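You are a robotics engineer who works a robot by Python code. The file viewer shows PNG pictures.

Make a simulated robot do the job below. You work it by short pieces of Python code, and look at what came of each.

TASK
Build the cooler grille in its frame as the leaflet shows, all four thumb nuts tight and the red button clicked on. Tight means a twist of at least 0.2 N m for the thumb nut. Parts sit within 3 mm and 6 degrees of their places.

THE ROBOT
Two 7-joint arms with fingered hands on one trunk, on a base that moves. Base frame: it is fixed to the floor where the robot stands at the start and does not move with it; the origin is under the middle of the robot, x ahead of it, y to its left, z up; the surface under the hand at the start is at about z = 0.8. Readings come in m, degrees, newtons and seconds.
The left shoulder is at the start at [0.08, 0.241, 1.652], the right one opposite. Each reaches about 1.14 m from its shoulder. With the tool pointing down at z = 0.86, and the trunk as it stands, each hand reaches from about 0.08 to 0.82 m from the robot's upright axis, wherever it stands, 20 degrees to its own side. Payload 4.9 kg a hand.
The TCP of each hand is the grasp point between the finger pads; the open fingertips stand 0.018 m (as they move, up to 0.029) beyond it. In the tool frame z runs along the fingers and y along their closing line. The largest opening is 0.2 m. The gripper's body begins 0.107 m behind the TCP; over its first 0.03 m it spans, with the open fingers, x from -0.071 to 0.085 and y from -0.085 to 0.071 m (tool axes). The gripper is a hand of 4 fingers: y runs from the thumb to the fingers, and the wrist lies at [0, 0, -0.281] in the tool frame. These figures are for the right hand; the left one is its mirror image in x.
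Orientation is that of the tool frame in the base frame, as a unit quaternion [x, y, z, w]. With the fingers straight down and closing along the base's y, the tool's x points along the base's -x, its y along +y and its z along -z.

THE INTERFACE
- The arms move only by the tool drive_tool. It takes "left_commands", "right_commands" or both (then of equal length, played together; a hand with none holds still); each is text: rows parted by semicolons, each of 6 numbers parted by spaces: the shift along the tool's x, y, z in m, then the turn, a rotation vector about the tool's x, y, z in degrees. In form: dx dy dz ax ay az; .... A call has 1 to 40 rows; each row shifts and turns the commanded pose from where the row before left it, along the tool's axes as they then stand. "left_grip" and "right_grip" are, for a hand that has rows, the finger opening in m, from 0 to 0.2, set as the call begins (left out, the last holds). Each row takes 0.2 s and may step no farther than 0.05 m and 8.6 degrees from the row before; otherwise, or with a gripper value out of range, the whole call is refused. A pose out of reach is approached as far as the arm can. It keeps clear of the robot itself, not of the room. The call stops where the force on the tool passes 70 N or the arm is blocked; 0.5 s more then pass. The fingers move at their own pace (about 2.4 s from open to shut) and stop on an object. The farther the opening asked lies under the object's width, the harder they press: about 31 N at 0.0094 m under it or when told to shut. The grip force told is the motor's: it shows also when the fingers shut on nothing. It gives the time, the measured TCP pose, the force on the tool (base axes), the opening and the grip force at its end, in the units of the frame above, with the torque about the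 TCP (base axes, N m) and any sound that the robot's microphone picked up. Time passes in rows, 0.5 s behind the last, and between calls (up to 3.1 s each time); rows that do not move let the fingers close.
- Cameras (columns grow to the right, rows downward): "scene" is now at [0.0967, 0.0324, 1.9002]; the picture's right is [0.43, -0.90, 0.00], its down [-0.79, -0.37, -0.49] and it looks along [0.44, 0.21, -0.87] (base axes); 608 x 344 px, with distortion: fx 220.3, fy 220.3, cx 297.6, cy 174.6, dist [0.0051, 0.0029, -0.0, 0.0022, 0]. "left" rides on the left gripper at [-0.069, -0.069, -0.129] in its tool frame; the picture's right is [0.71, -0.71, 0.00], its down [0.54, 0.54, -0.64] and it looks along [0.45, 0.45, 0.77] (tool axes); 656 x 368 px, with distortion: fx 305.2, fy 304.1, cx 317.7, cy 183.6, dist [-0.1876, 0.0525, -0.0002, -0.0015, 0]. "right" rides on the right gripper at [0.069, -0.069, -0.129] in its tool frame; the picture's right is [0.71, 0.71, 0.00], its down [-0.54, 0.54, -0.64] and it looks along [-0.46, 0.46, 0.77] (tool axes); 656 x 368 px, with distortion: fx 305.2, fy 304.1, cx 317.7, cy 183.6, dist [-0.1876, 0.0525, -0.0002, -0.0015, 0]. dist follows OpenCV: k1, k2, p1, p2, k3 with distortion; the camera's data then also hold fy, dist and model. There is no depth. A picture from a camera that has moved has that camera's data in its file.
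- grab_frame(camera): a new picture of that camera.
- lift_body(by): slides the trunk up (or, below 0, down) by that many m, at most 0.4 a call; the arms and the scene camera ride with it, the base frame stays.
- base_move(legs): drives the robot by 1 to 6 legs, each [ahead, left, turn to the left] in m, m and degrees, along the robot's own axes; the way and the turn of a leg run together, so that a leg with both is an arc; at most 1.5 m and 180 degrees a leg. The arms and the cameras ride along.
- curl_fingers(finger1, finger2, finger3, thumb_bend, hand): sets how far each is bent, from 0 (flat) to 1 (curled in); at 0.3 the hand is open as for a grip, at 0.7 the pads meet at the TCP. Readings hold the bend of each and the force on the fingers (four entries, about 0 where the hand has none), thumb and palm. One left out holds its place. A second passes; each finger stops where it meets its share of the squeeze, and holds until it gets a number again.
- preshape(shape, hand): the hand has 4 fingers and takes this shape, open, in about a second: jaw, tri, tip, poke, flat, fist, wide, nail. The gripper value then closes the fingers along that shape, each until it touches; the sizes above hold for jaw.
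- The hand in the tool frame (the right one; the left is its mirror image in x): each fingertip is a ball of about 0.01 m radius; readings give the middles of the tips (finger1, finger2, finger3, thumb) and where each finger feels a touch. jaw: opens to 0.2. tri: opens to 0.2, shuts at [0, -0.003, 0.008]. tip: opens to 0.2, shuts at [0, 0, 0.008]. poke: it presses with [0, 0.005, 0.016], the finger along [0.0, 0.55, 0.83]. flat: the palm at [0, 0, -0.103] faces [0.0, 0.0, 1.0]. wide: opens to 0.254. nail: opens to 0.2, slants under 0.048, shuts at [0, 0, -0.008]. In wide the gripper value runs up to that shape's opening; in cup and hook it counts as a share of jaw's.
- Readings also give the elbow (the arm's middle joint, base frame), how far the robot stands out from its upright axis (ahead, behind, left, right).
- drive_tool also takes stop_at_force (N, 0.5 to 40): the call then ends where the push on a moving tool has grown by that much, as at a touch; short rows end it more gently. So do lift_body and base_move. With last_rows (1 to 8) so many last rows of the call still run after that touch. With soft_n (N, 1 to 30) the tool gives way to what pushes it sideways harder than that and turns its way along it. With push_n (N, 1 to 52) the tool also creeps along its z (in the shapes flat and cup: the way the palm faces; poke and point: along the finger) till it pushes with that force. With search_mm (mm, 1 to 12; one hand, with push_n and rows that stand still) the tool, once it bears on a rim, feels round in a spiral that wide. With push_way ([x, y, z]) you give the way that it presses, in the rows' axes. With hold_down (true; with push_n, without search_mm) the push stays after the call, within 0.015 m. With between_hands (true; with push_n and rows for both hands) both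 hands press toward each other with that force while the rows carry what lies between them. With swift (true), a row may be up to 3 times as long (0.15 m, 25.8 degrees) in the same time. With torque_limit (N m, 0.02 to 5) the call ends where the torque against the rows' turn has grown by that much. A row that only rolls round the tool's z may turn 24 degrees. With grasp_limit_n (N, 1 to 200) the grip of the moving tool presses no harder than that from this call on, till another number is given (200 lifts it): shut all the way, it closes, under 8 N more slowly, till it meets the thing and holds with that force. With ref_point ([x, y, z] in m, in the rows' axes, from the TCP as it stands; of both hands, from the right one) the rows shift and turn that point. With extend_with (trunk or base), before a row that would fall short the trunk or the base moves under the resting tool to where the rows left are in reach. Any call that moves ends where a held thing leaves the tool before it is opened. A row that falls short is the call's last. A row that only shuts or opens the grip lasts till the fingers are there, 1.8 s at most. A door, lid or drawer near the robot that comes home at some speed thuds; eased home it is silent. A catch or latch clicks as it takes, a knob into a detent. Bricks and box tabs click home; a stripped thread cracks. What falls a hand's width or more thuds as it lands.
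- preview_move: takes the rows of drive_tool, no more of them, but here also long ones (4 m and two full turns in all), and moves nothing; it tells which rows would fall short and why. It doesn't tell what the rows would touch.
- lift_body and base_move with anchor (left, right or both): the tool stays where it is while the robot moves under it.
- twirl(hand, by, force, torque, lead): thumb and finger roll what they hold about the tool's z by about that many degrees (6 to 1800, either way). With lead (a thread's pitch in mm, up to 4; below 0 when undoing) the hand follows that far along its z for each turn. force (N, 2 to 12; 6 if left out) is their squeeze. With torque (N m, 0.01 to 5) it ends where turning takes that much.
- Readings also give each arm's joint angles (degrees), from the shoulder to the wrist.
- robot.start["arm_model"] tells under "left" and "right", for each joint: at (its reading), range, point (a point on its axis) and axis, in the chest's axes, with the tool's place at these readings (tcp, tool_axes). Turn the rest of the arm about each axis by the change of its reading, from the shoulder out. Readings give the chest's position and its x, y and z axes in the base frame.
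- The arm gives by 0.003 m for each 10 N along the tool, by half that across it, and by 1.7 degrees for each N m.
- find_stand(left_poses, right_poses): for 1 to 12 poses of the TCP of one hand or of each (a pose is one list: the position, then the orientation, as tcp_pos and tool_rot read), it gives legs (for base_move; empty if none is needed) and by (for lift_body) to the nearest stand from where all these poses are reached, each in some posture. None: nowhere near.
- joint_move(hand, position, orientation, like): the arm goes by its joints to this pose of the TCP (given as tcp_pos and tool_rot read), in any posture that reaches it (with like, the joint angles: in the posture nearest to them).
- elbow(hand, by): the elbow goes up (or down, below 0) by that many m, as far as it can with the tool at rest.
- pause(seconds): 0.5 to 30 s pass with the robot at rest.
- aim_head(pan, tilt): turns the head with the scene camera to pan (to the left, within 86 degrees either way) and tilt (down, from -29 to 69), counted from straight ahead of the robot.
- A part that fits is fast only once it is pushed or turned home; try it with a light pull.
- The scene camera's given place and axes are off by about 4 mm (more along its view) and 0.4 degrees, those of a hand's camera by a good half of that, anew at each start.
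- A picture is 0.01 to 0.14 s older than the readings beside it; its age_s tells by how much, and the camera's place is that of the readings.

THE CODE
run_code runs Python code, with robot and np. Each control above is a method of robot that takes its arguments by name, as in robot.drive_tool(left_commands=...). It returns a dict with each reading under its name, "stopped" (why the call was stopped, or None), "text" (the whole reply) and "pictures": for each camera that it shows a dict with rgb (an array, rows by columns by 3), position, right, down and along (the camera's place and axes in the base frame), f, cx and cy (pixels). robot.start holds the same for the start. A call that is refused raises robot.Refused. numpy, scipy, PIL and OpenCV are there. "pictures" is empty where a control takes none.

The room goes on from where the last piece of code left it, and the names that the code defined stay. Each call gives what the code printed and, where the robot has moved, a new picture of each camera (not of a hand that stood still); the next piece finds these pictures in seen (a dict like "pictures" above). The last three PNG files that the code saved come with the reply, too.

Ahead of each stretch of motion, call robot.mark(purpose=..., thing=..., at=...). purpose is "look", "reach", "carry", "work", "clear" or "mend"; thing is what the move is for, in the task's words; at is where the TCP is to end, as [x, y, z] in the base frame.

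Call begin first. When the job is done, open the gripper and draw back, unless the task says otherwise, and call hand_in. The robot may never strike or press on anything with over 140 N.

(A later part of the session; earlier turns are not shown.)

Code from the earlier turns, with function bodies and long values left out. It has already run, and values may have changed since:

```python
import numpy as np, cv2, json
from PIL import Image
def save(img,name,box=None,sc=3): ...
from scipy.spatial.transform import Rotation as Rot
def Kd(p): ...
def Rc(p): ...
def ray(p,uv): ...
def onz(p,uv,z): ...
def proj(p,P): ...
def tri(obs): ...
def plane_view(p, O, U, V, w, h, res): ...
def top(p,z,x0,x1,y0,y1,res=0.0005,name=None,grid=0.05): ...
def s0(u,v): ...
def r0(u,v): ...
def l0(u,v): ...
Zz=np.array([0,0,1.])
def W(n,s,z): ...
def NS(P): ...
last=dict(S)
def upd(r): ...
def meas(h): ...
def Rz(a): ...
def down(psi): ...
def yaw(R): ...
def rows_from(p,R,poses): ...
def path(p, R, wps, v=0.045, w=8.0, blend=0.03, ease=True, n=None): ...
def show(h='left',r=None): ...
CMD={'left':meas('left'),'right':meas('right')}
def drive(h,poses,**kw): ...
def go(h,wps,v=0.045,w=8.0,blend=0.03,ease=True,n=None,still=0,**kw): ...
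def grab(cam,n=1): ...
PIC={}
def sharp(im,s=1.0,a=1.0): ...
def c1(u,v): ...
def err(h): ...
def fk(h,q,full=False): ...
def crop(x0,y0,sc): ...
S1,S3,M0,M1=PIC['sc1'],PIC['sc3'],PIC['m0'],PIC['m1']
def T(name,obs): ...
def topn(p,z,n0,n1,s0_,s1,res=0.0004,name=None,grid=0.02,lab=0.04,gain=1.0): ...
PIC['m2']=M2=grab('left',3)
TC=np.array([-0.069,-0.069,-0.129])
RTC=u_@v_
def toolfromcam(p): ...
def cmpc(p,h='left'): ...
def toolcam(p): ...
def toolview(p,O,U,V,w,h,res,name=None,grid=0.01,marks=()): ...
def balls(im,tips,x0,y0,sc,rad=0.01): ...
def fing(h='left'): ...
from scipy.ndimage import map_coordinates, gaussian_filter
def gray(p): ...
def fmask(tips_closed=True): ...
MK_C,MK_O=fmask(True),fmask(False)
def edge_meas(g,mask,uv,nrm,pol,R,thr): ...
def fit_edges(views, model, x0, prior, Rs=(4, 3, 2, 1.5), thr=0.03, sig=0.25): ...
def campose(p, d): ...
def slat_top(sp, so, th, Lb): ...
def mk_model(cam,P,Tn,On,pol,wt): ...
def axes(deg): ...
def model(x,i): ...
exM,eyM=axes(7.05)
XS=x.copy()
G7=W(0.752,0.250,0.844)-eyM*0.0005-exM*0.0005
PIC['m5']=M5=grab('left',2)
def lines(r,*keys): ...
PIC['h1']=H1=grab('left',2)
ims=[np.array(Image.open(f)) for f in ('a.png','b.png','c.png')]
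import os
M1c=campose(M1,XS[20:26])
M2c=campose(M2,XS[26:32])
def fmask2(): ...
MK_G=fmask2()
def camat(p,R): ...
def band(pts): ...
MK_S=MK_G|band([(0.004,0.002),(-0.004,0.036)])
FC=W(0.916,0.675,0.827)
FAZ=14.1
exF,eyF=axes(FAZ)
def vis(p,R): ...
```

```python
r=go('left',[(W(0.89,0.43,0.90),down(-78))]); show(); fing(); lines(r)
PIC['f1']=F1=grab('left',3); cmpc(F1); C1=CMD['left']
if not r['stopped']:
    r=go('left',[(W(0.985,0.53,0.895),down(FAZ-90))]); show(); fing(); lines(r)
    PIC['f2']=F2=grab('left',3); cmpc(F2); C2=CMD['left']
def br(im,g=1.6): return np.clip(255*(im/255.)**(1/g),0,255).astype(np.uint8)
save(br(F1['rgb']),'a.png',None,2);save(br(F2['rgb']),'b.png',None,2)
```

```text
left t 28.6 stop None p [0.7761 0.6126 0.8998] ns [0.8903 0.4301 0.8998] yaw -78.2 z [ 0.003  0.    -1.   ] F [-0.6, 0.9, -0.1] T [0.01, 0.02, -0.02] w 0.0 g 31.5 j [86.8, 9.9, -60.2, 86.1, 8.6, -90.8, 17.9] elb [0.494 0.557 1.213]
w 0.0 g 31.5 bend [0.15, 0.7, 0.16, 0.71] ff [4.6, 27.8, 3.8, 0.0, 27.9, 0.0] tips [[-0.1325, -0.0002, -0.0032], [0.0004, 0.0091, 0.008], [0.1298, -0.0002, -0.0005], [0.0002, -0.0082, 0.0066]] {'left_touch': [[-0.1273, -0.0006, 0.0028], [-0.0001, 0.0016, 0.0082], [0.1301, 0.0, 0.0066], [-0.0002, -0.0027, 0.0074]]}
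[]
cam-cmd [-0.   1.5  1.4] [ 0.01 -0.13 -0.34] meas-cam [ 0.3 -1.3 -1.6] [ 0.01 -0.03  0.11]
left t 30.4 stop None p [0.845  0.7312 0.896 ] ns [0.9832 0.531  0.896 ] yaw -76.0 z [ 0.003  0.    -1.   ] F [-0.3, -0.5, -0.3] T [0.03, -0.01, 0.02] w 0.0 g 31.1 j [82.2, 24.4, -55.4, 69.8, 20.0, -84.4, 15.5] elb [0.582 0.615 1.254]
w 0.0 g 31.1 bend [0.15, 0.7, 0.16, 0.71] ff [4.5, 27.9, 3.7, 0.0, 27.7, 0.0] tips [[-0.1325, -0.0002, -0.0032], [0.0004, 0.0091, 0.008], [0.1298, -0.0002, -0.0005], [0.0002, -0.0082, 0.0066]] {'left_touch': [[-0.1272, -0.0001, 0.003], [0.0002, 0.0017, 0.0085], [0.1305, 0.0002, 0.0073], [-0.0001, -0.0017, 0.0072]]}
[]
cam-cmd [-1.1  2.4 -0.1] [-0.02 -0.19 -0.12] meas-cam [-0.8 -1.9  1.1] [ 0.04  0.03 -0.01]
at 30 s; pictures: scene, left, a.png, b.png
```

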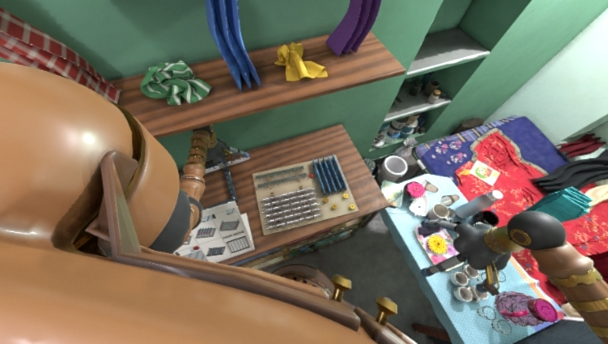

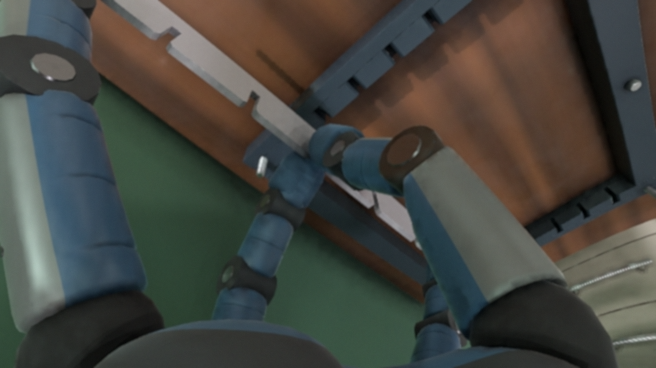

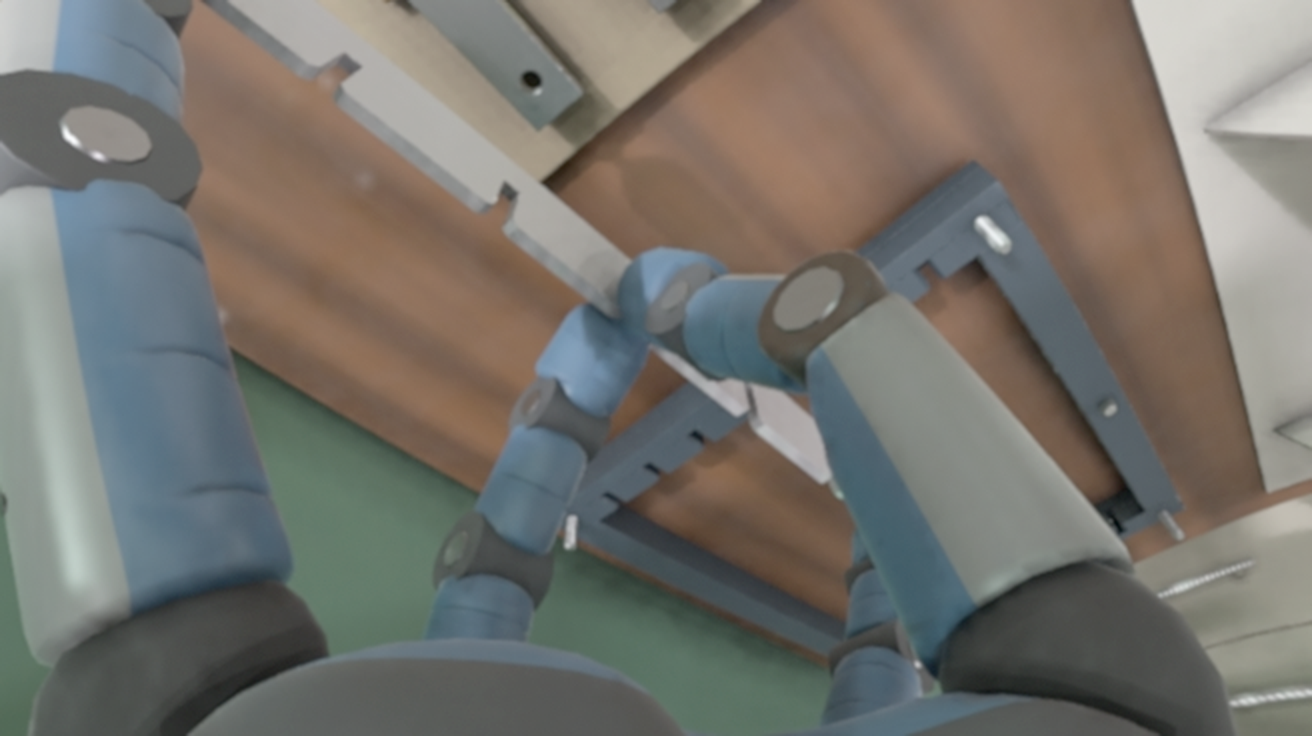

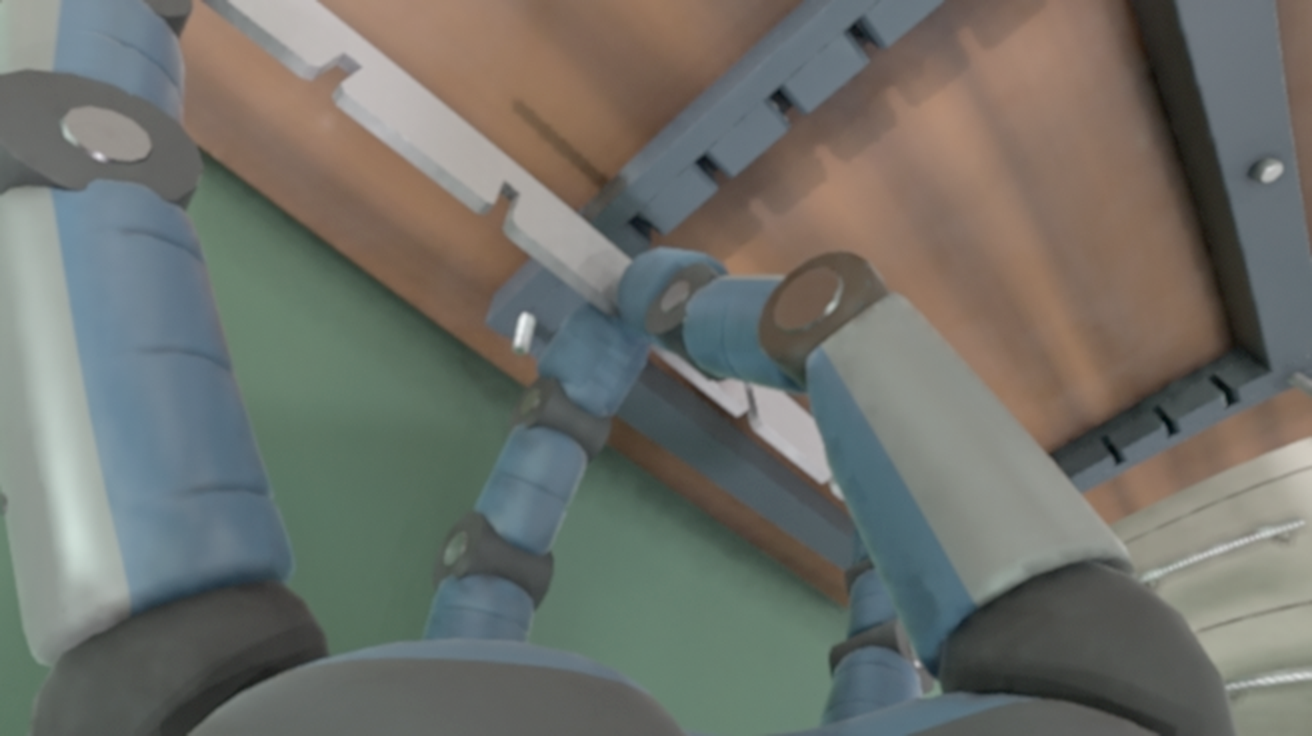

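```python
tg=FC*[1,1,0]+eyF*0.096+Zz*0.878
r=go('left',[(tg-exF*0.03+Zz*0.01,down(FAZ-90)),(tg,down(FAZ-90))]); show(); fing(); lines(r)
PIC['f3']=F3=grab('left',3); cmpc(F3); C3=CMD['left']
MNT=np.array([0,0,0,0.05,0.33,0.14])
a=topn(campose(F2,MNT),0.827,0.77,1.07,0.50,0.60,0.00025,gain=2.0,grid=0.01)
b=topn(campose(F3,MNT),0.827,0.77,1.07,0.76,0.86,0.00025,gain=2.0,grid=0.01)
c=topn(campose(F1,MNT),0.827,0.77,1.07,0.50,0.60,0.00025,gain=2.0,grid=0.01)
Image.fromarray(np.hstack([b,a,c])).save('a.png'); save(br(F3['rgb']),'b.png',None,2)
```

```text
left t 32.3 stop None p [0.8405 0.8804 0.8786] ns [1.0111 0.6776 0.8786] yaw -76.0 z [ 0.003  0.    -1.   ] F [0.4, 0.4, -0.2] T [0.02, -0.01, 0.03] w 0.0 g 31.2 j [86.7, 32.0, -52.8, 55.3, 25.7, -77.1, 2.3] elb [0.613 0.666 1.287]
w 0.0 g 31.2 bend [0.14, 0.7, 0.16, 0.71] ff [4.8, 27.8, 4.2, 0.0, 27.6, 0.0] tips [[-0.1329, 0.0, -0.0027], [0.0004, 0.0091, 0.008], [0.1294, -0.0001, -0.0001], [0.0002, -0.0082, 0.0066]] {'left_touch': [[-0.1269, 0.0001, 0.0031], [-0.0001, 0.0024, 0.0076], [0.1295, -0.0002, 0.0065], [0.0002, -0.0022, 0.0075]]}
[]
cam-cmd [-1.1  0.9 -0.5] [ 0.06 -0.14 -0.16] meas-cam [ 0.3 -1.1  1.1] [-0.04 -0.02  0.02]
at 32 s; pictures: scene, left, a.png, b.png
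```

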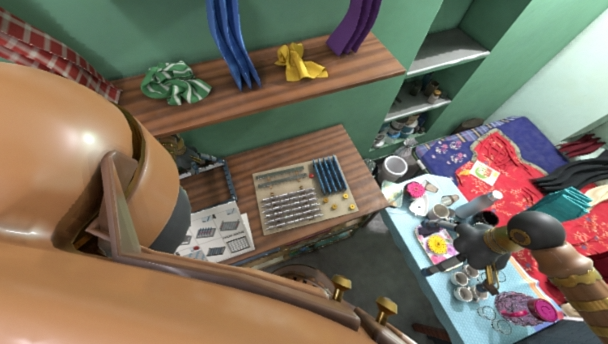

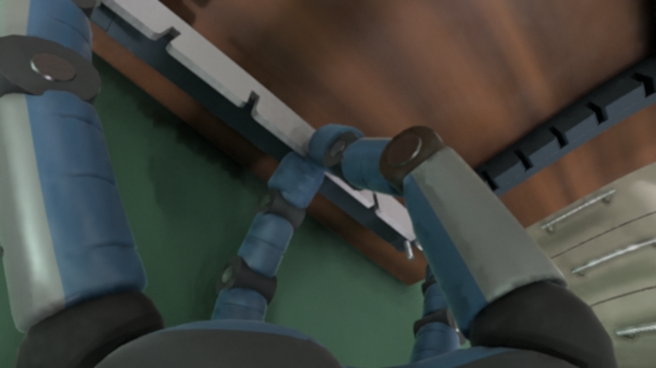

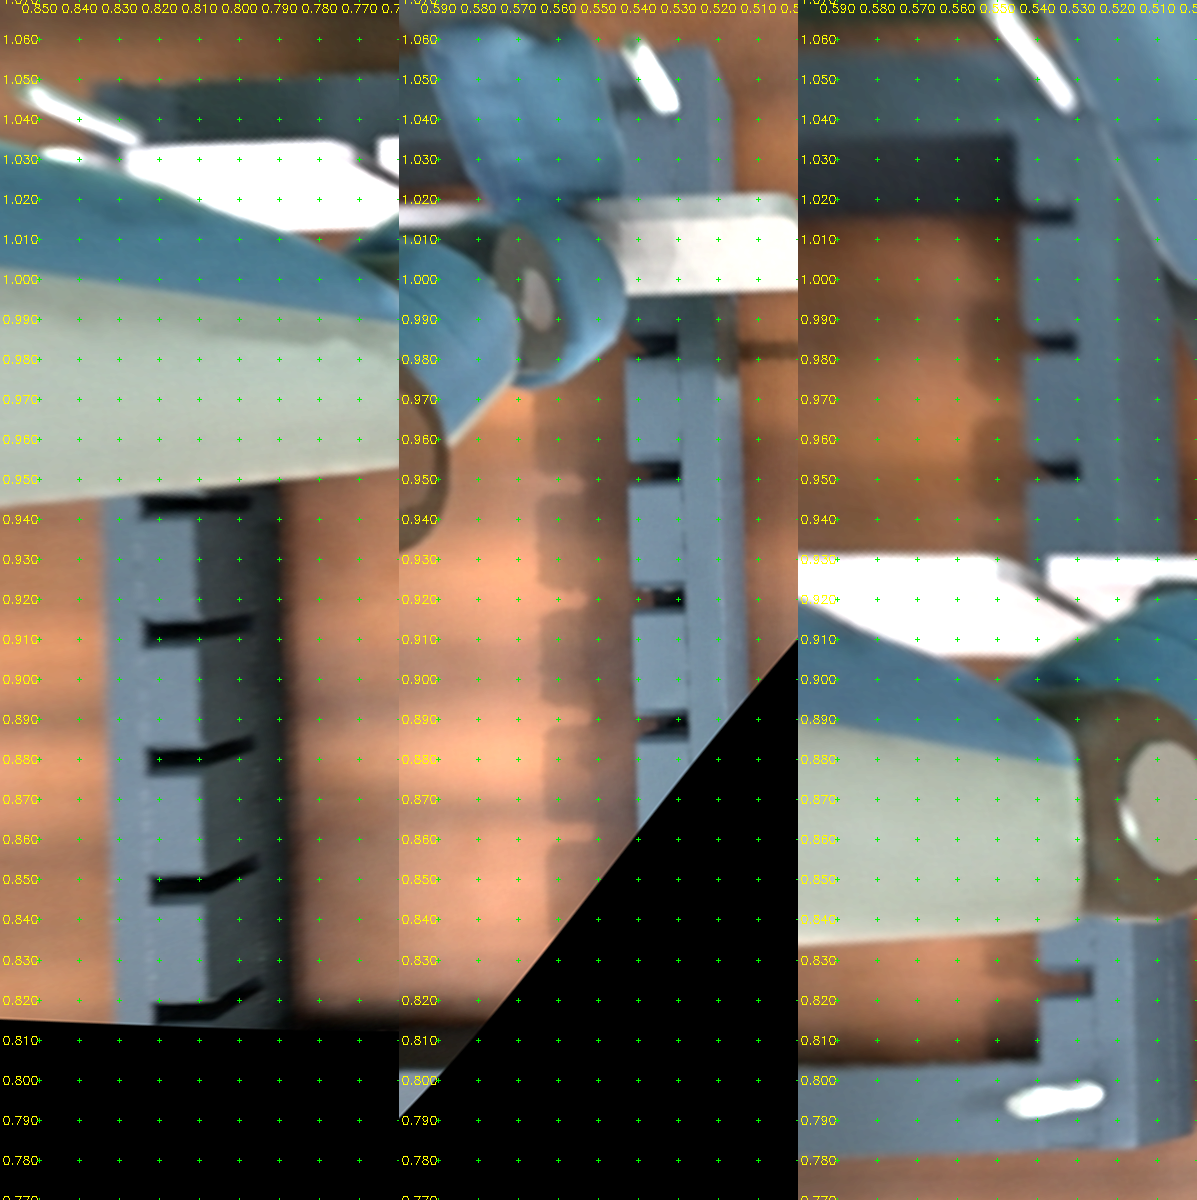

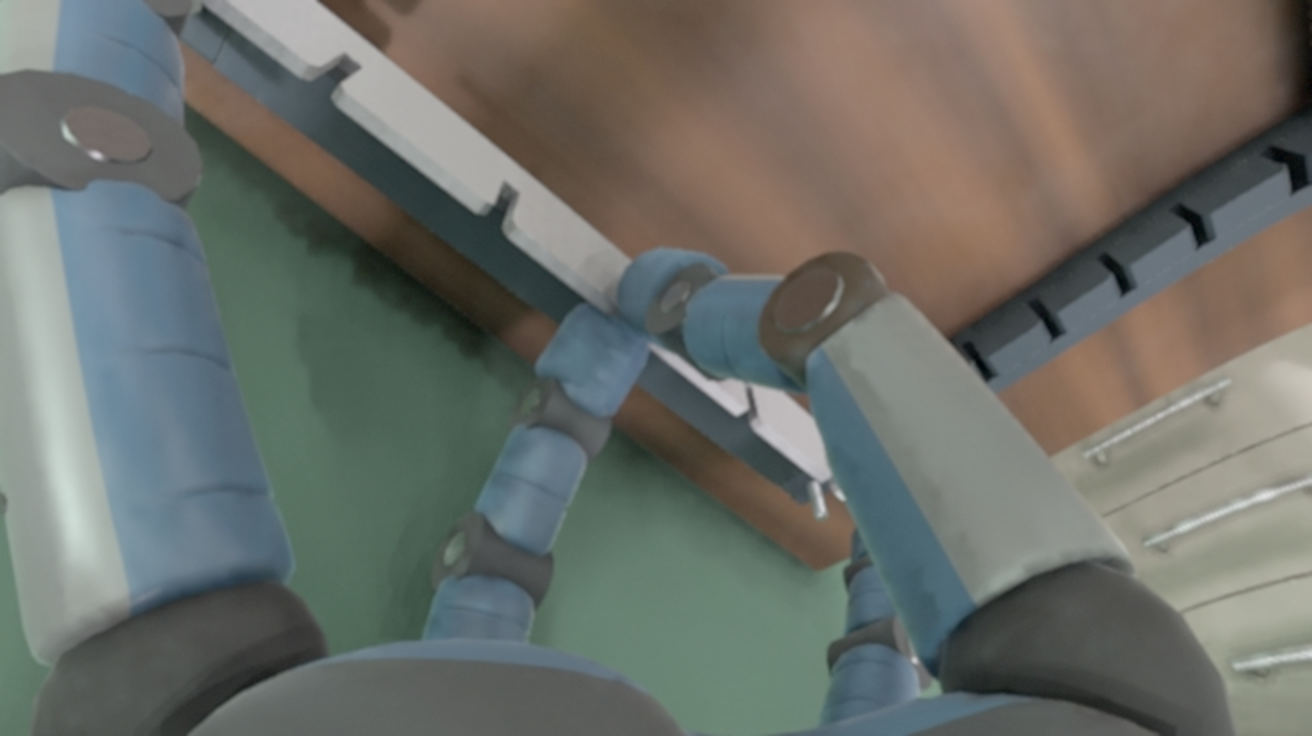

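```python
def col(p):
    if 'c' not in p:
        from scipy.ndimage import spline_filter
        f=(p['rgb'].astype(float)/255.)**0.8; p['c']=[spline_filter(f[...,k],3,mode='nearest') for k in range(3)]
    return p['c']
def edge_meas(g,mask,uv,nrm,pol,R,thr):
    H,Wd=mask.shape; ins=(uv[:,0]>2)&(uv[:,1]>2)&(uv[:,0]<Wd-3)&(uv[:,1]<H-3)
    ui=np.clip(np.round(uv).astype(int),0,[Wd-1,H-1]); ins&=~mask[ui[:,1],ui[:,0]]&np.isfinite(nrm).all(1)
    off=np.zeros(len(uv)); ok=np.zeros(len(uv),bool)
    if not ins.any(): return off,ok
    uv,nrm,pol=uv[ins],nrm[ins],pol[ins]
    t=np.arange(-R-1,R+1.01,0.25); tang=np.c_[-nrm[:,1],nrm[:,0]]; D=[]
    for ch in g:
        prof=0
        for k in (-0.7,0,0.7):
            X=uv[:,None,:]+t[None,:,None]*nrm[:,None,:]+k*tang[:,None,:]
            prof=prof+map_coordinates(ch,[X[...,1],X[...,0]],order=3,mode='nearest',prefilter=False)/3
        D.append(prof[:,4:]-prof[:,:-4])
    D=np.array(D); tt=t[2:-2]
    d=np.where(pol[:,None]==0,np.sqrt((D**2).mean(0)),D.mean(0)*pol[:,None])
    sc=d*np.exp(-0.5*(tt/(R*1.0))**2)
    i=np.clip(sc.argmax(1),1,len(tt)-2); a=np.arange(len(i))
    for _ in range(3): i=np.clip(i+(d[a,i+1]>d[a,i])*1-(d[a,i-1]>d[a,i])*1,1,len(tt)-2)
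    y0,y1,y2=d[a,i-1],d[a,i],d[a,i+1]
    o=tt[i]+0.25*np.clip(0.5*(y0-y2)/np.minimum(y0-2*y1+y2,-1e-9),-1,1)
    off[ins]=o; ok[ins]=(y1>thr)&(np.abs(o)<R)
    return off,ok
def frame_edges(Wi,Wo,Di,Do,Wn,nw,pt,Hf):
    E=[] # x,y,z, tangent xyz, outward xyz, pol, weight
    for sx in (-1,1):
        for j in range(-3,4):
            for f in (0.35,0.55,0.75):
                for sg in (-1,1): E.append((sx*(Wi+f*(Wn-Wi)),j*pt+sg*nw/2,0,1,0,0,0,sg,0,1,1))
            E.append((sx*Wn,j*pt,0,0,1,0,sx,0,0,1,1))
        for j in np.arange(-2.5,3):
            for d in (-8,0,8): E.append((sx*Wi,j*pt+d,0,0,1,0,sx,0,0,0,0.7))
        for y in np.linspace(-0.95,0.95,16):
            if sx>0: E.append((Wo,y*Do,0,0,1,0,1,0,0,0,0.6)); E.append((Wi,y*Di,-Hf,0,1,0,1,0,0,0,0.0))
    for sy in (-1,1):
        for xx in np.linspace(-0.93,0.93,20):
            E.append((xx*Wi,sy*Di,0,1,0,0,0,sy,0,0,0.6)); E.append((xx*Wo,sy*Do,0,1,0,0,0,sy,0,0,0.6))
    return np.array(E,float)
def place(E,c,Rm): return c+E[:,:3]@Rm.T*1e-3,E[:,3:6]@Rm.T,E[:,6:9]@Rm.T,E[:,9],E[:,10]
def Rframe(az): ex,ey=axes(az); return np.c_[ex,ey,Zz]   # x to the left, y to the back (left-handed on purpose)
def overlay(p,uv,ms=None,name='o.png',sc=2.2,g=1.6):
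    im=cv2.resize(br(p['rgb'],g),None,fx=sc,fy=sc,interpolation=cv2.INTER_CUBIC)
    for k,(u,v) in enumerate(uv):
        if 0<u<656 and 0<v<368 and (ms is None or ms[2][k] and ms[3][k]>0): cv2.circle(im,(int((u+.5)*sc*16-8),int((v+.5)*sc*16-8)),16,(255,0,0),-1,cv2.LINE_AA,4)
    if name: Image.fromarray(im).save(name)
    return im
fp=[M1,M2,F1,F2,F3]; fv=[(col(q),m) for q,m in zip(fp,[MK_O,MK_O,MK_S,MK_S,MK_S])]
def fmodel(x,i):
    E=frame_edges(*x[4:11],24); cam=campose(fp[i],np.r_[x[14+6*i:17+6*i],x[17+6*i:20+6*i]+x[11:14]])
    return mk_model(cam,*place(E,W(*(x[:3]*1e-3)),Rframe(x[3])))
x0=np.r_[916.3,675.7,827,14.1,134,156.5,115,137,147,5,32,MNT[3:],np.zeros(30)]
sgF=np.r_[5,5,4,1,2,2,2,2,2,1,0.3,.15,.15,.15,np.tile([.8,.8,.8,.1,.1,.1],5)]
x,sd,st,ms=fit_edges(fv,fmodel,x0,lambda x:(x-x0)/sgF,Rs=(3,2,1.5,1.2),thr=0.015,sig=0.3)
print(st);print(x[:14].round(2),'\n',sd[:14].round(2));print(x[14:].reshape(-1,6).round(2)); XF=x.copy()
for i,C in zip((2,3,4),(C1,C2,C3)):
    t,R=toolfromcam(campose(fp[i],np.r_[x[14+6*i:17+6*i],x[17+6*i:20+6*i]+x[11:14]])); print('true-cmd',(NS(t-C[0])*1e3).round(2),NS(Rot.from_matrix(R@C[1].T).as_rotvec(degrees=True)).round(2))
overlay(F2,fmodel(x,3)[0],ms[3],'a.png');overlay(F3,fmodel(x,4)[0],ms[4],'b.png');
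```

```text
[(230, 0.22), (100, 0.15), (109, 0.27), (120, 0.23), (78, 0.26)]
[916.01 676.22 826.27  14.18 134.53 158.09 115.76 138.16 147.85   4.56  31.88  -0.04   0.28   0.14] 
 [0.56 0.69 0.66 0.11 0.29 0.39 0.25 0.3  0.32 0.07 0.07 0.07 0.06 0.1 ]
[[-0.74  0.59  0.14  0.08 -0.01 -0.04]
 [ 1.15 -0.02  1.01 -0.06 -0.02  0.02]
 [ 0.12 -0.06 -0.48 -0.12 -0.01  0.12]
 [-0.03 -0.38 -0.35  0.01  0.07 -0.15]
 [-0.28 -0.1  -0.1   0.03 -0.05  0.03]]
true-cmd [0.42 1.38 0.95] [-0.12  0.17 -0.08]
true-cmd [-0.68  2.27 -0.41] [-0.01  0.17 -0.13]
true-cmd [-1.21  1.08 -0.58] [0.07 0.08 0.02]
at 32 s; pictures: a.png, b.png
```

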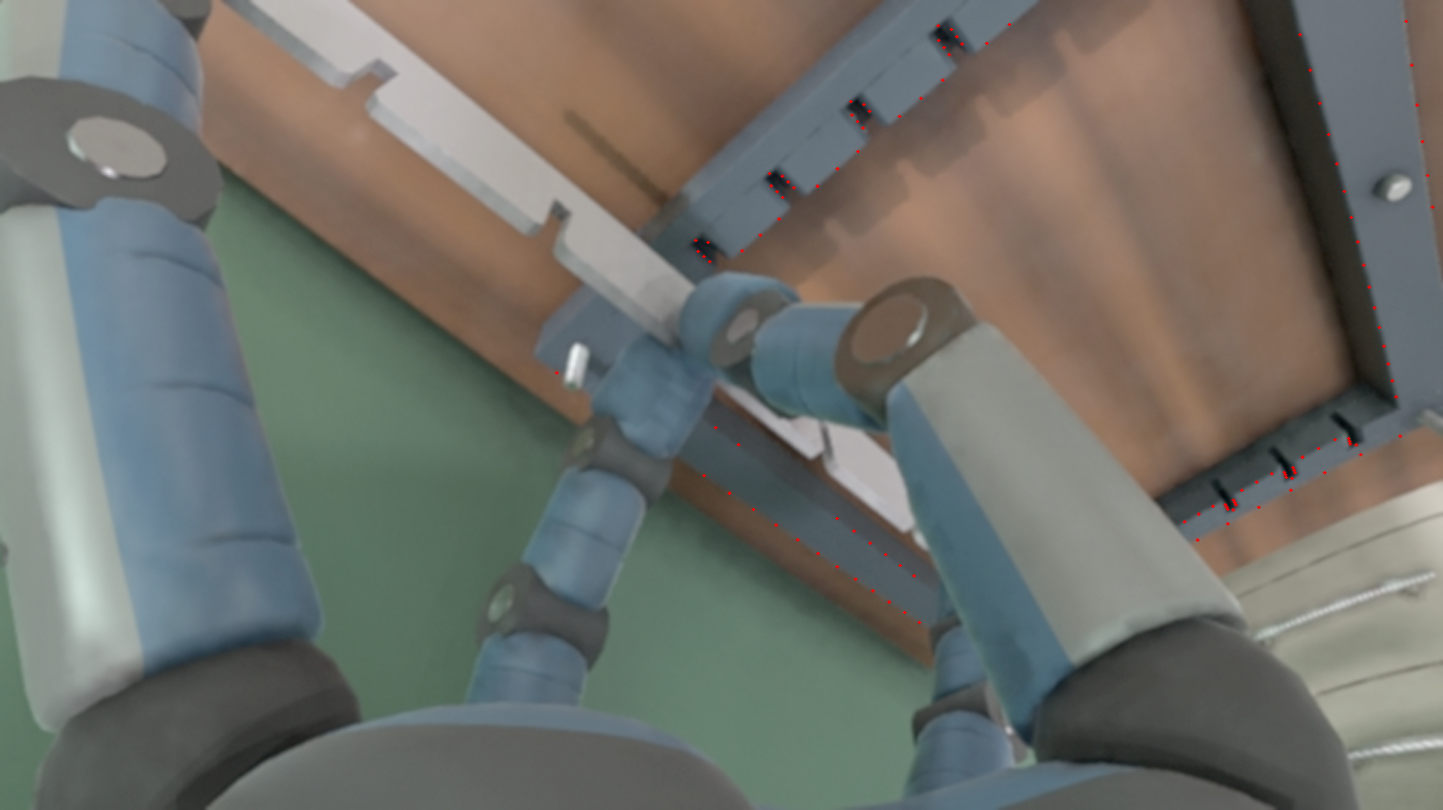

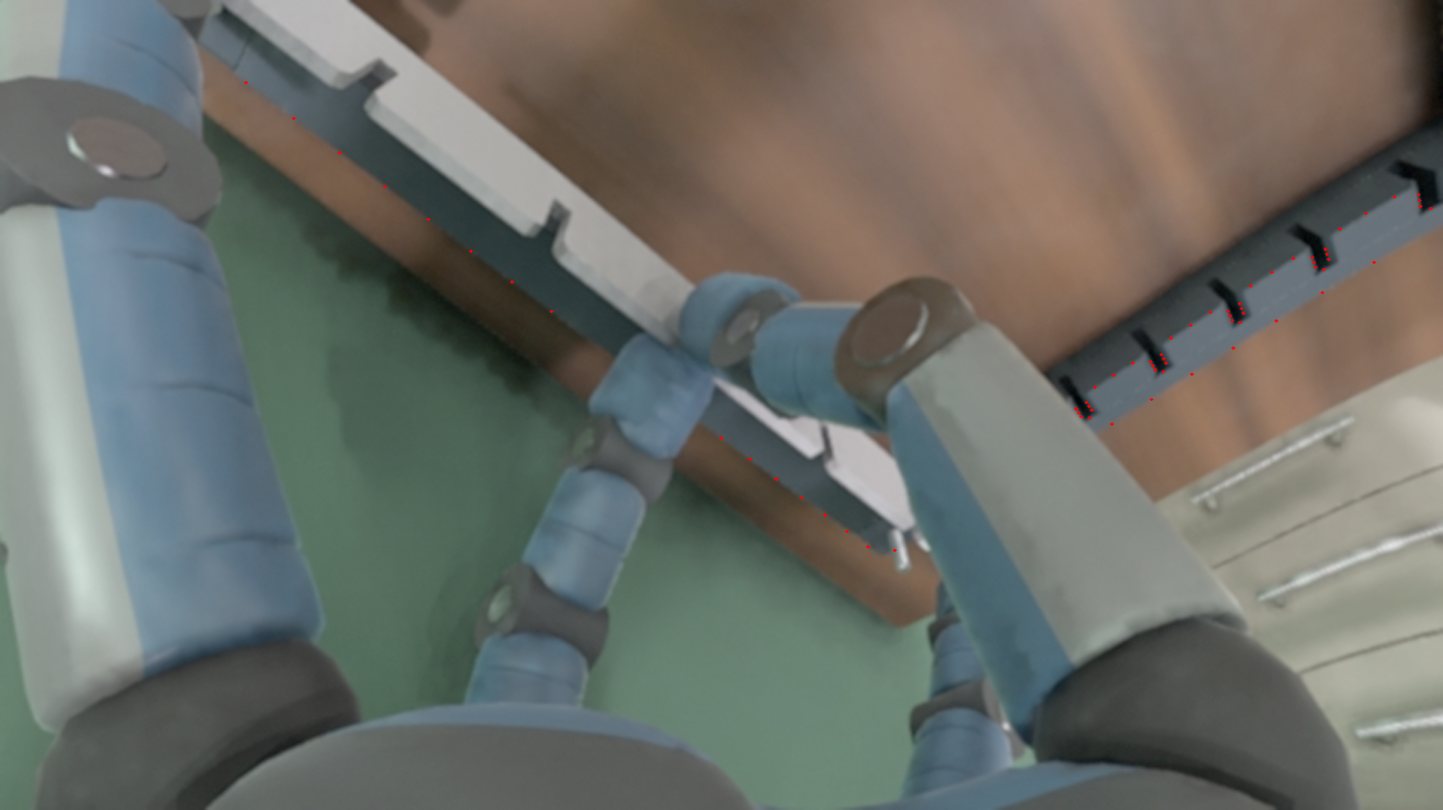

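```python
def slat_edges(sp=47.9,th=4.0,Hs=30.,sw=4.8,sdp=15.5):
    E=[]
    for a in np.arange(-125,126,4.0):
        if np.min(np.abs(a-np.arange(-2,3)*sp))>6: E.append((a,th/2,0,1,0,0,0,1,0,0,0.7))
        E.append((a,-th/2,Hs,1,0,0,0,-1,0,0,0.6))
    for j in (-2,-1):
        for z in (3.5,5,6.5,8):
            if j==-1:
                E.append((j*sp-sw/2,-th/2,z+1,0,0,1,1,0,0,0,1)); E.append((j*sp+sw/2,th/2,z+5,0,0,1,1,0,0,0,1))
            else:
                E.append((j*sp-sw/2,th/2,z+5,0,0,1,1,0,0,0,1)); E.append((j*sp+sw/2,-th/2,z+1,0,0,1,1,0,0,0,1))
        for d in (-1,1): E.append((j*sp+d,-th/2,sdp,1,0,0,0,0,1,1,0.5))
    for z in (4,6,8,10,12): E.append((sp-sw/2,-th/2,z,0,0,1,1,0,0,-1,1)); E.append((sp+sw/2,-th/2,z,0,0,1,1,0,0,1,0.5))
    return np.array(E,float)
TCAM=toolcam(M1)
def inhand(p,edges=slat_edges,mask=None,x0=(-0.5,-0.3,2.5,0,0,0),sg=(3,1,2,0.5,2,2),name=None,Rs=(3,2,1.5,1.2),**kw):
    mask=MK_G if mask is None else mask
    E=edges(**kw)
    def m(x,i): return mk_model(TCAM,*place(E,x[:3]*1e-3,Rot.from_rotvec(x[3:6],degrees=True).as_matrix()))
    x0=np.array(x0,float)
    x,sd,st,ms=fit_edges([(col(p),mask)],m,x0,lambda x:(x-x0)/np.array(sg),Rs=Rs,thr=0.02,sig=0.3)
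    if name: overlay(p,m(x,0)[0],ms[0],name,g=1.2)
    return x,sd,st
for q in (M5,H1,F1,F2,F3):
    x,sd,st=inhand(q,name='a.png' if q is F3 else None); print(x.round(2),sd.round(2),st)
```

```text
[ 0.61 -1.14  0.94 -1.45 -0.94  0.43] [0.07 0.1  0.2  0.17 0.17 0.08] [(83, 0.1)]
[ 0.55 -1.23  0.98 -1.13 -1.36  0.36] [0.07 0.11 0.21 0.3  0.18 0.09] [(63, 0.15)]
[ 0.64 -0.77  2.1  -0.51 -0.51 -0.08] [0.07 0.1  0.2  0.16 0.21 0.1 ] [(80, 0.13)]
[ 0.58 -0.98  1.68 -0.4  -0.9   0.12] [0.08 0.11 0.22 0.16 0.21 0.1 ] [(90, 0.17)]
[ 0.56 -0.91  1.66 -0.05 -1.06  0.1 ] [0.06 0.1  0.2  0.15 0.18 0.09] [(90, 0.08)]
at 32 s; pictures: a.png
```

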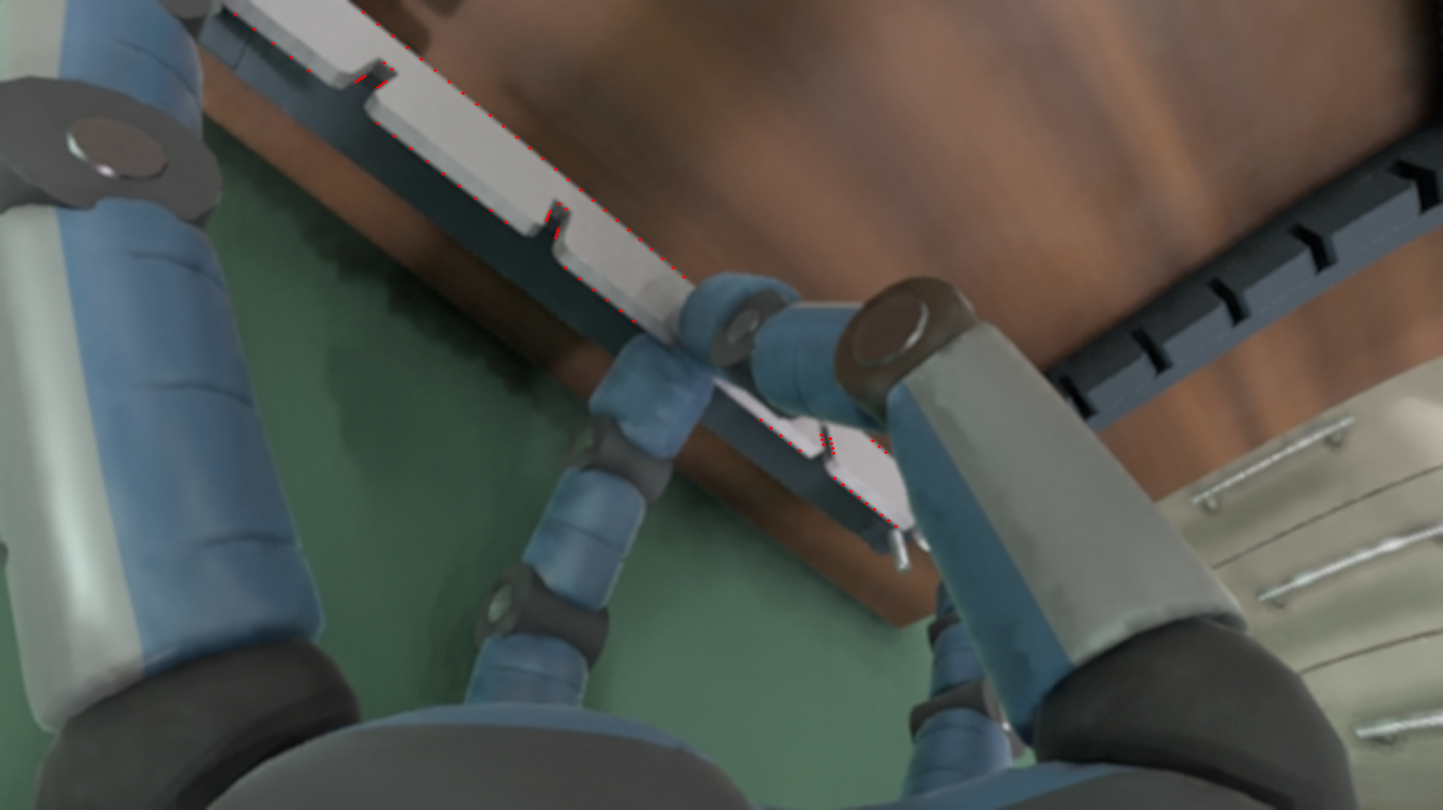

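```python
FCx=W(*(XF[:3]*1e-3)); RF=Rframe(XF[3]); exF,eyF=axes(XF[3]); PT=XF[10]*1e-3; MNT=np.r_[0,0,0,XF[11:14]]
EF=frame_edges(*XF[4:11],24)
def loc(p,mask=MK_S,E=None,name=None,init=None,Rs=(4,2.5,1.5,1.2)):
    E=EF if E is None else E; pl=place(E,FCx,RF)
    def m(x,i): return mk_model(campose(p,x+MNT),*pl)
    x,sd,st,ms=fit_edges([(col(p),mask)],m,np.zeros(6) if init is None else init,lambda x:x/np.array([1,1,.8,.1,.1,.12]),Rs=Rs,thr=0.015,sig=0.3)
    if name: overlay(p,m(x,0)[0],ms[0],name)
    return toolfromcam(campose(p,x+MNT)),x,sd,st
def tabs(t,R,ih,j):
    Q=Rot.from_rotvec(ih[3:6],degrees=True).as_matrix()
    P=np.array([t+R@(ih[:3]*1e-3+Q@np.array([sx*0.142,0,0.030])) for sx in (-1,1)])
    return ((P-FCx-eyF*j*PT)@RF)*1e3-np.array([[-142,0,0],[142,0,0]])
ih,sd,st=inhand(F3,x0=(0,-0.3,2.5,0,-0.5,0),sg=(3,0.5,1,0.2,0.08,2)); print(ih.round(2))
(t,R),x,sd,st=loc(F3); print(x.round(2),sd.round(2),st); D=tabs(t,R,ih,3); print(D.round(2))
def corrected(D):
    p,R=CMD['left']; m=D.mean(0)*1e-3; dyaw=np.degrees((D[1,1]-D[0,1])/284.)
    # y error growing toward the left end means the slat is turned clockwise seen from above
    return p-exF*m[0]-eyF*m[1],Rz(dyaw)@R,m[2],dyaw
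p,R,hh,dyaw=corrected(D); print(NS(p),hh,dyaw)
```

```text
[ 0.48 -0.9   1.64  0.02 -0.63 -0.1 ]
[-0.28 -0.1  -0.1   0.03 -0.04  0.03] [0.19 0.31 0.28 0.08 0.07 0.07] [(79, 0.26)]
[[-0.05 -1.75 20.86]
 [-0.06 -1.9  18.15]]
[1.01378432 0.67778593 0.878     ] 0.019505623595595763 -0.02906462651035823
at 32 s; pictures: none, as the robot has not moved
```

```python
q=p.copy(); q[2]=0.842
r=go('left',[(p-Zz*0.010,R),(q,R)],v=0.004,blend=0.003,stop_at_force=4); show(); fing(); lines(r); print(r['stopped'])
PIC['f4']=F4=grab('left',2); cmpc(F4)
ih,sd,st=inhand(F4,x0=(0,-0.3,2.5,0,-0.5,0),sg=(3,0.5,1,0.2,0.3,2)); print(ih.round(2))
(t,Rr),x,sd,st=loc(F4,name='a.png'); print(x.round(2),sd.round(2),st,NS(t).round(4)); D=tabs(t,Rr,ih,3); print(D.round(2))
```

```text
left t 34.9 stop stopped in row 11 (left hand): the force on the tool changed by as much as was asked; the commanded pose now lies on the row's line, as far along as the tool got p [0.8423 0.8794 0.8462] ns [1.0127 0.6762 0.8462] yaw -75.9 z [ 0.001  0.004 -1.   ] F [0.4, -0.1, 0.7] T [0.15, 0.03, 0.02] w 0.0 g 30.7 j [82.8, 33.4, -51.6, 47.4, 26.7, -71.6, 1.6] elb [0.628 0.657 1.294]
w 0.0 g 30.7 bend [0.15, 0.7, 0.17, 0.71] ff [5.0, 27.6, 5.6, 0.0, 27.7, 0.0] tips [[-0.1316, -0.0003, -0.0027], [0.0004, 0.0091, 0.008], [0.1294, -0.0001, -0.0001], [0.0002, -0.0082, 0.0066]] {'left_touch': [[-0.127, 0.0005, 0.0022], [0.0002, 0.0015, 0.0077], [0.1292, 0.0003, 0.007], [-0.0005, -0.0016, 0.0072]]}
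["stopped in row 11 (left hand): the force on the tool changed by as much as was asked; the commanded pose now lies on the row's line, as far along as the tool got"]
stopped in row 11 (left hand): the force on the tool changed by as much as was asked; the commanded pose now lies on the row's line, as far along as the tool got
cam-cmd [-0.5  2.4  1.1] [ 0.09 -0.04 -0.1 ] meas-cam [ 0.5 -2.4 -1.1] [-0.09  0.04  0.1 ]
[ 0.61 -0.88  1.56  0.2  -0.86 -0.07]
[-0.02 -1.59 -0.19  0.11 -0.07 -0.16] [0.18 0.31 0.29 0.11 0.07 0.07] [(77, 0.26)] [1.0123 0.6771 0.8471]
[[ -1.54  -0.77  -9.66]
 [ -1.55   0.11 -11.83]]
at 35 s; pictures: scene, left, a.png
```

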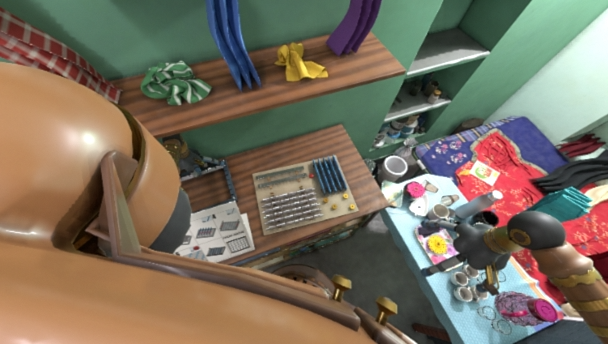

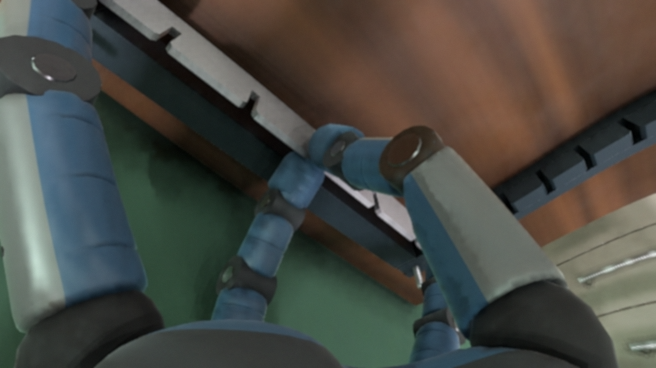

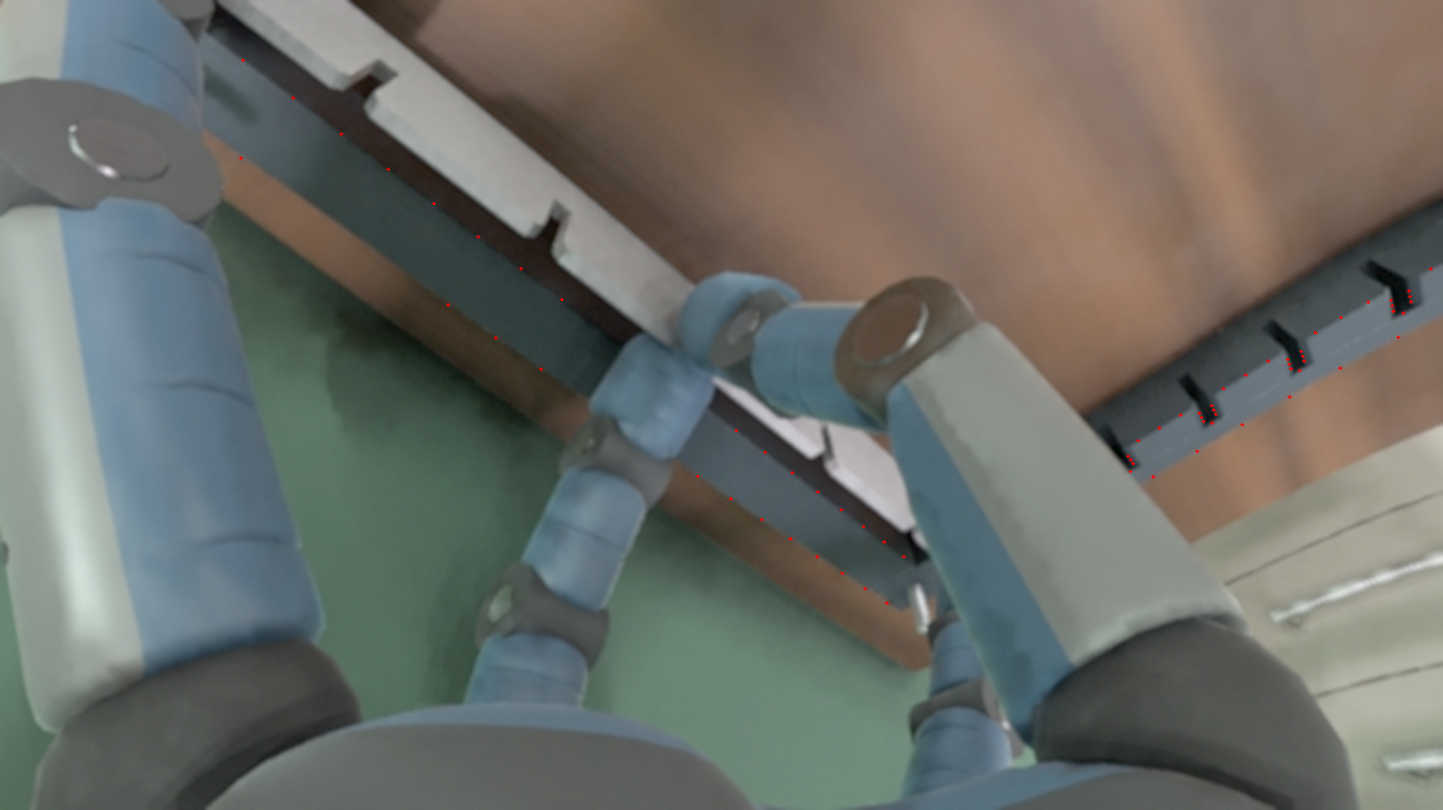

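```python
import re
def drive(h,poses,**kw):
    p,R=CMD[h]; rows=rows_from(p,R,poses)
    r=upd(robot.drive_tool(**{h+'_commands':';'.join(rows)},**kw))
    m,M=meas(h)
    if r['stopped']:
        k=re.search(r'row (\d+)',r['stopped']); k=int(k.group(1)) if k else len(poses)
        pl=[(p,R)]+poses; k=min(k,len(poses)); a,b=pl[k-1][0],pl[k][0]; d=b-a
        if np.linalg.norm(d)>1e-6: d=d/np.linalg.norm(d); CMD[h]=(a+d*((m-a)@d),pl[k][1])
        else: CMD[h]=pl[k]
        if np.linalg.norm(CMD[h][0]-m)>0.006: CMD[h]=(m,M)
    else: CMD[h]=poses[-1]
    if 'push_n' in kw:
        q,Q=CMD[h]; z=Q[:,2]; F=np.array(last[h+'_ft_force']); CMD[h]=(q+z*((m-q)@z+0.0003*max(0,-F@z)),Q)
    return r
def hold(h,n,**kw): return drive(h,[CMD[h]]*n,**kw)
CMD['left']=(np.r_[p[:2],0.8466],R)
robot.mark(purpose='work',thing='first long slat',at=list(CMD['left'][0]-Zz*0.002))
r=hold('left',4,push_n=8); show(); fing(); lines(r,'mean','push')
PIC['f5']=F5=grab('left',2)
ih,sd,st=inhand(F5,x0=(0,-0.3,2.5,0,-0.5,0),sg=(3,0.5,1,0.2,0.3,2)); print(ih.round(2))
(t,Rr),x,sd,st=loc(F5); print(x.round(2),sd.round(2),st,NS(t).round(4)); D=tabs(t,Rr,ih,3); print(D.round(2))
```

```text
left t 35.9 stop None p [0.8431 0.8796 0.8437] ns [1.0135 0.6763 0.8437] yaw -75.9 z [-0.002  0.017 -1.   ] F [-0.1, -0.3, 7.1] T [0.5, 0.15, 0.01] w 0.0 g 31.4 j [82.2, 33.6, -51.6, 46.7, 26.4, -71.0, 2.1] elb [0.631 0.655 1.293]
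w 0.0 g 31.4 bend [0.15, 0.7, 0.16, 0.71] ff [4.9, 28.3, 7.7, 0.0, 28.8, 0.0] tips [[-0.1316, -0.0003, -0.0027], [0.0004, 0.0091, 0.008], [0.1294, -0.0001, -0.0001], [0.0002, -0.0082, 0.0066]] {'left_touch': [[-0.128, 0.0002, 0.003], [0.0004, 0.0019, 0.0077], [0.1285, 0.0001, 0.0069], [0.0008, -0.0016, 0.0074]]}
['left_mean force: [-0.14, -0.69, 3.78]']
[ 0.65 -0.84  1.45  0.49 -0.77 -0.1 ]
[ 1.14 -0.87  0.77  0.02 -0.16 -0.19] [0.19 0.31 0.28 0.09 0.08 0.07] [(81, 0.27)] [1.0128 0.6769 0.8451]
[[ -1.41  -0.09 -13.07]
 [ -1.41   0.27 -12.16]]
at 36 s; pictures: scene
```

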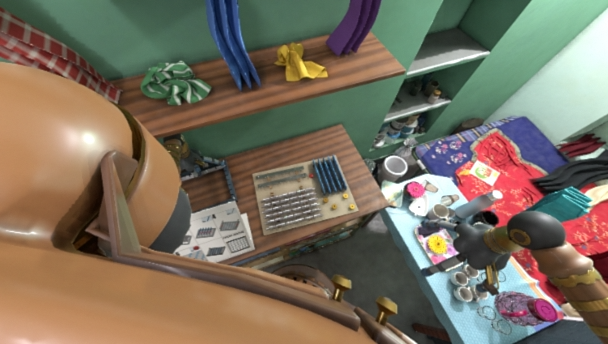

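```python
robot.mark(purpose='clear',thing='first long slat',at=list(CMD['left'][0]+Zz*0.035))
p0,R0_=CMD['left']; print(NS(p0))
r=go('left',[(np.r_[p0[:2],0.8455],R0_)],n=1,still=2,left_grip=0.010); show(); fing()
robot.mark(purpose='reach',thing='second long slat',at=list(G7-eyM*0.03))
r=go('left',[(np.r_[p0[:2],0.885],R0_),(W(0.955,0.50,0.895),down(-77))],blend=0.015); show(); fing()
PIC['f6']=F6=grab('left',3)
(t,Rr),x,sd,st=loc(F6,mask=MK_C); print(x.round(2),sd.round(2),st,(NS(t-CMD['left'][0])*1e3).round(1))
c6=campose(F6,x+MNT)
topn(c6,0.8263,0.96,1.07,0.50,0.86,0.00025,'a.png',gain=1.8,grid=0.01); save(br(F6['rgb']),'b.png',None,2)
```

```text
[1.01378432 0.67778593 0.84157   ]
left t 37.0 stop None p [0.8439 0.8788 0.8461] ns [1.0141 0.6753 0.8461] yaw -75.9 z [-0.001  0.006 -1.   ] F [-0.1, -0.4, 2.4] T [0.21, 0.06, -0.03] w 0.0107 g 0.1 j [82.6, 33.4, -51.3, 47.2, 26.7, -71.5, 1.6] elb [0.628 0.66  1.294]
w 0.0107 g 0.1 bend [0.15, 0.69, 0.15, 0.68] ff [0.1, 0.0, 2.0, 0.1, 0.0, 0.0] tips [[-0.1323, -0.0007, -0.0023], [-0.0003, 0.0139, 0.0066], [0.1309, -0.0004, -0.0011], [-0.0004, -0.013, 0.0073]] {'left_touch': [None, None, [0.1314, 0.0001, 0.007], None]}
left t 39.2 stop None p [0.8229 0.6929 0.8951] ns [0.9534 0.4984 0.8951] yaw -76.8 z [ 0.  0. -1.] F [-0.4, 0.5, -0.6] T [0.01, 0.0, 0.0] w 0.0103 g 0.0 j [83.2, 19.4, -55.7, 75.6, 16.1, -86.8, 16.2] elb [0.554 0.598 1.237]
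w 0.0103 g 0.0 bend [0.0, 0.68, 0.0, 0.68] ff [0.0, 0.0, 0.0, 0.0, 0.0, 0.0] tips [[-0.1452, -0.0001, -0.0129], [-0.0001, 0.0154, 0.0074], [0.1464, -0.0001, -0.0134], [-0.0004, -0.0142, 0.0081]] {}
[-0.18  0.49 -0.76  0.06 -0.05  0.04] [0.12 0.11 0.18 0.05 0.05 0.02] [(130, 0.19)] [-1.   0.2 -0.3]
at 39 s; pictures: scene, left, a.png, b.png
```

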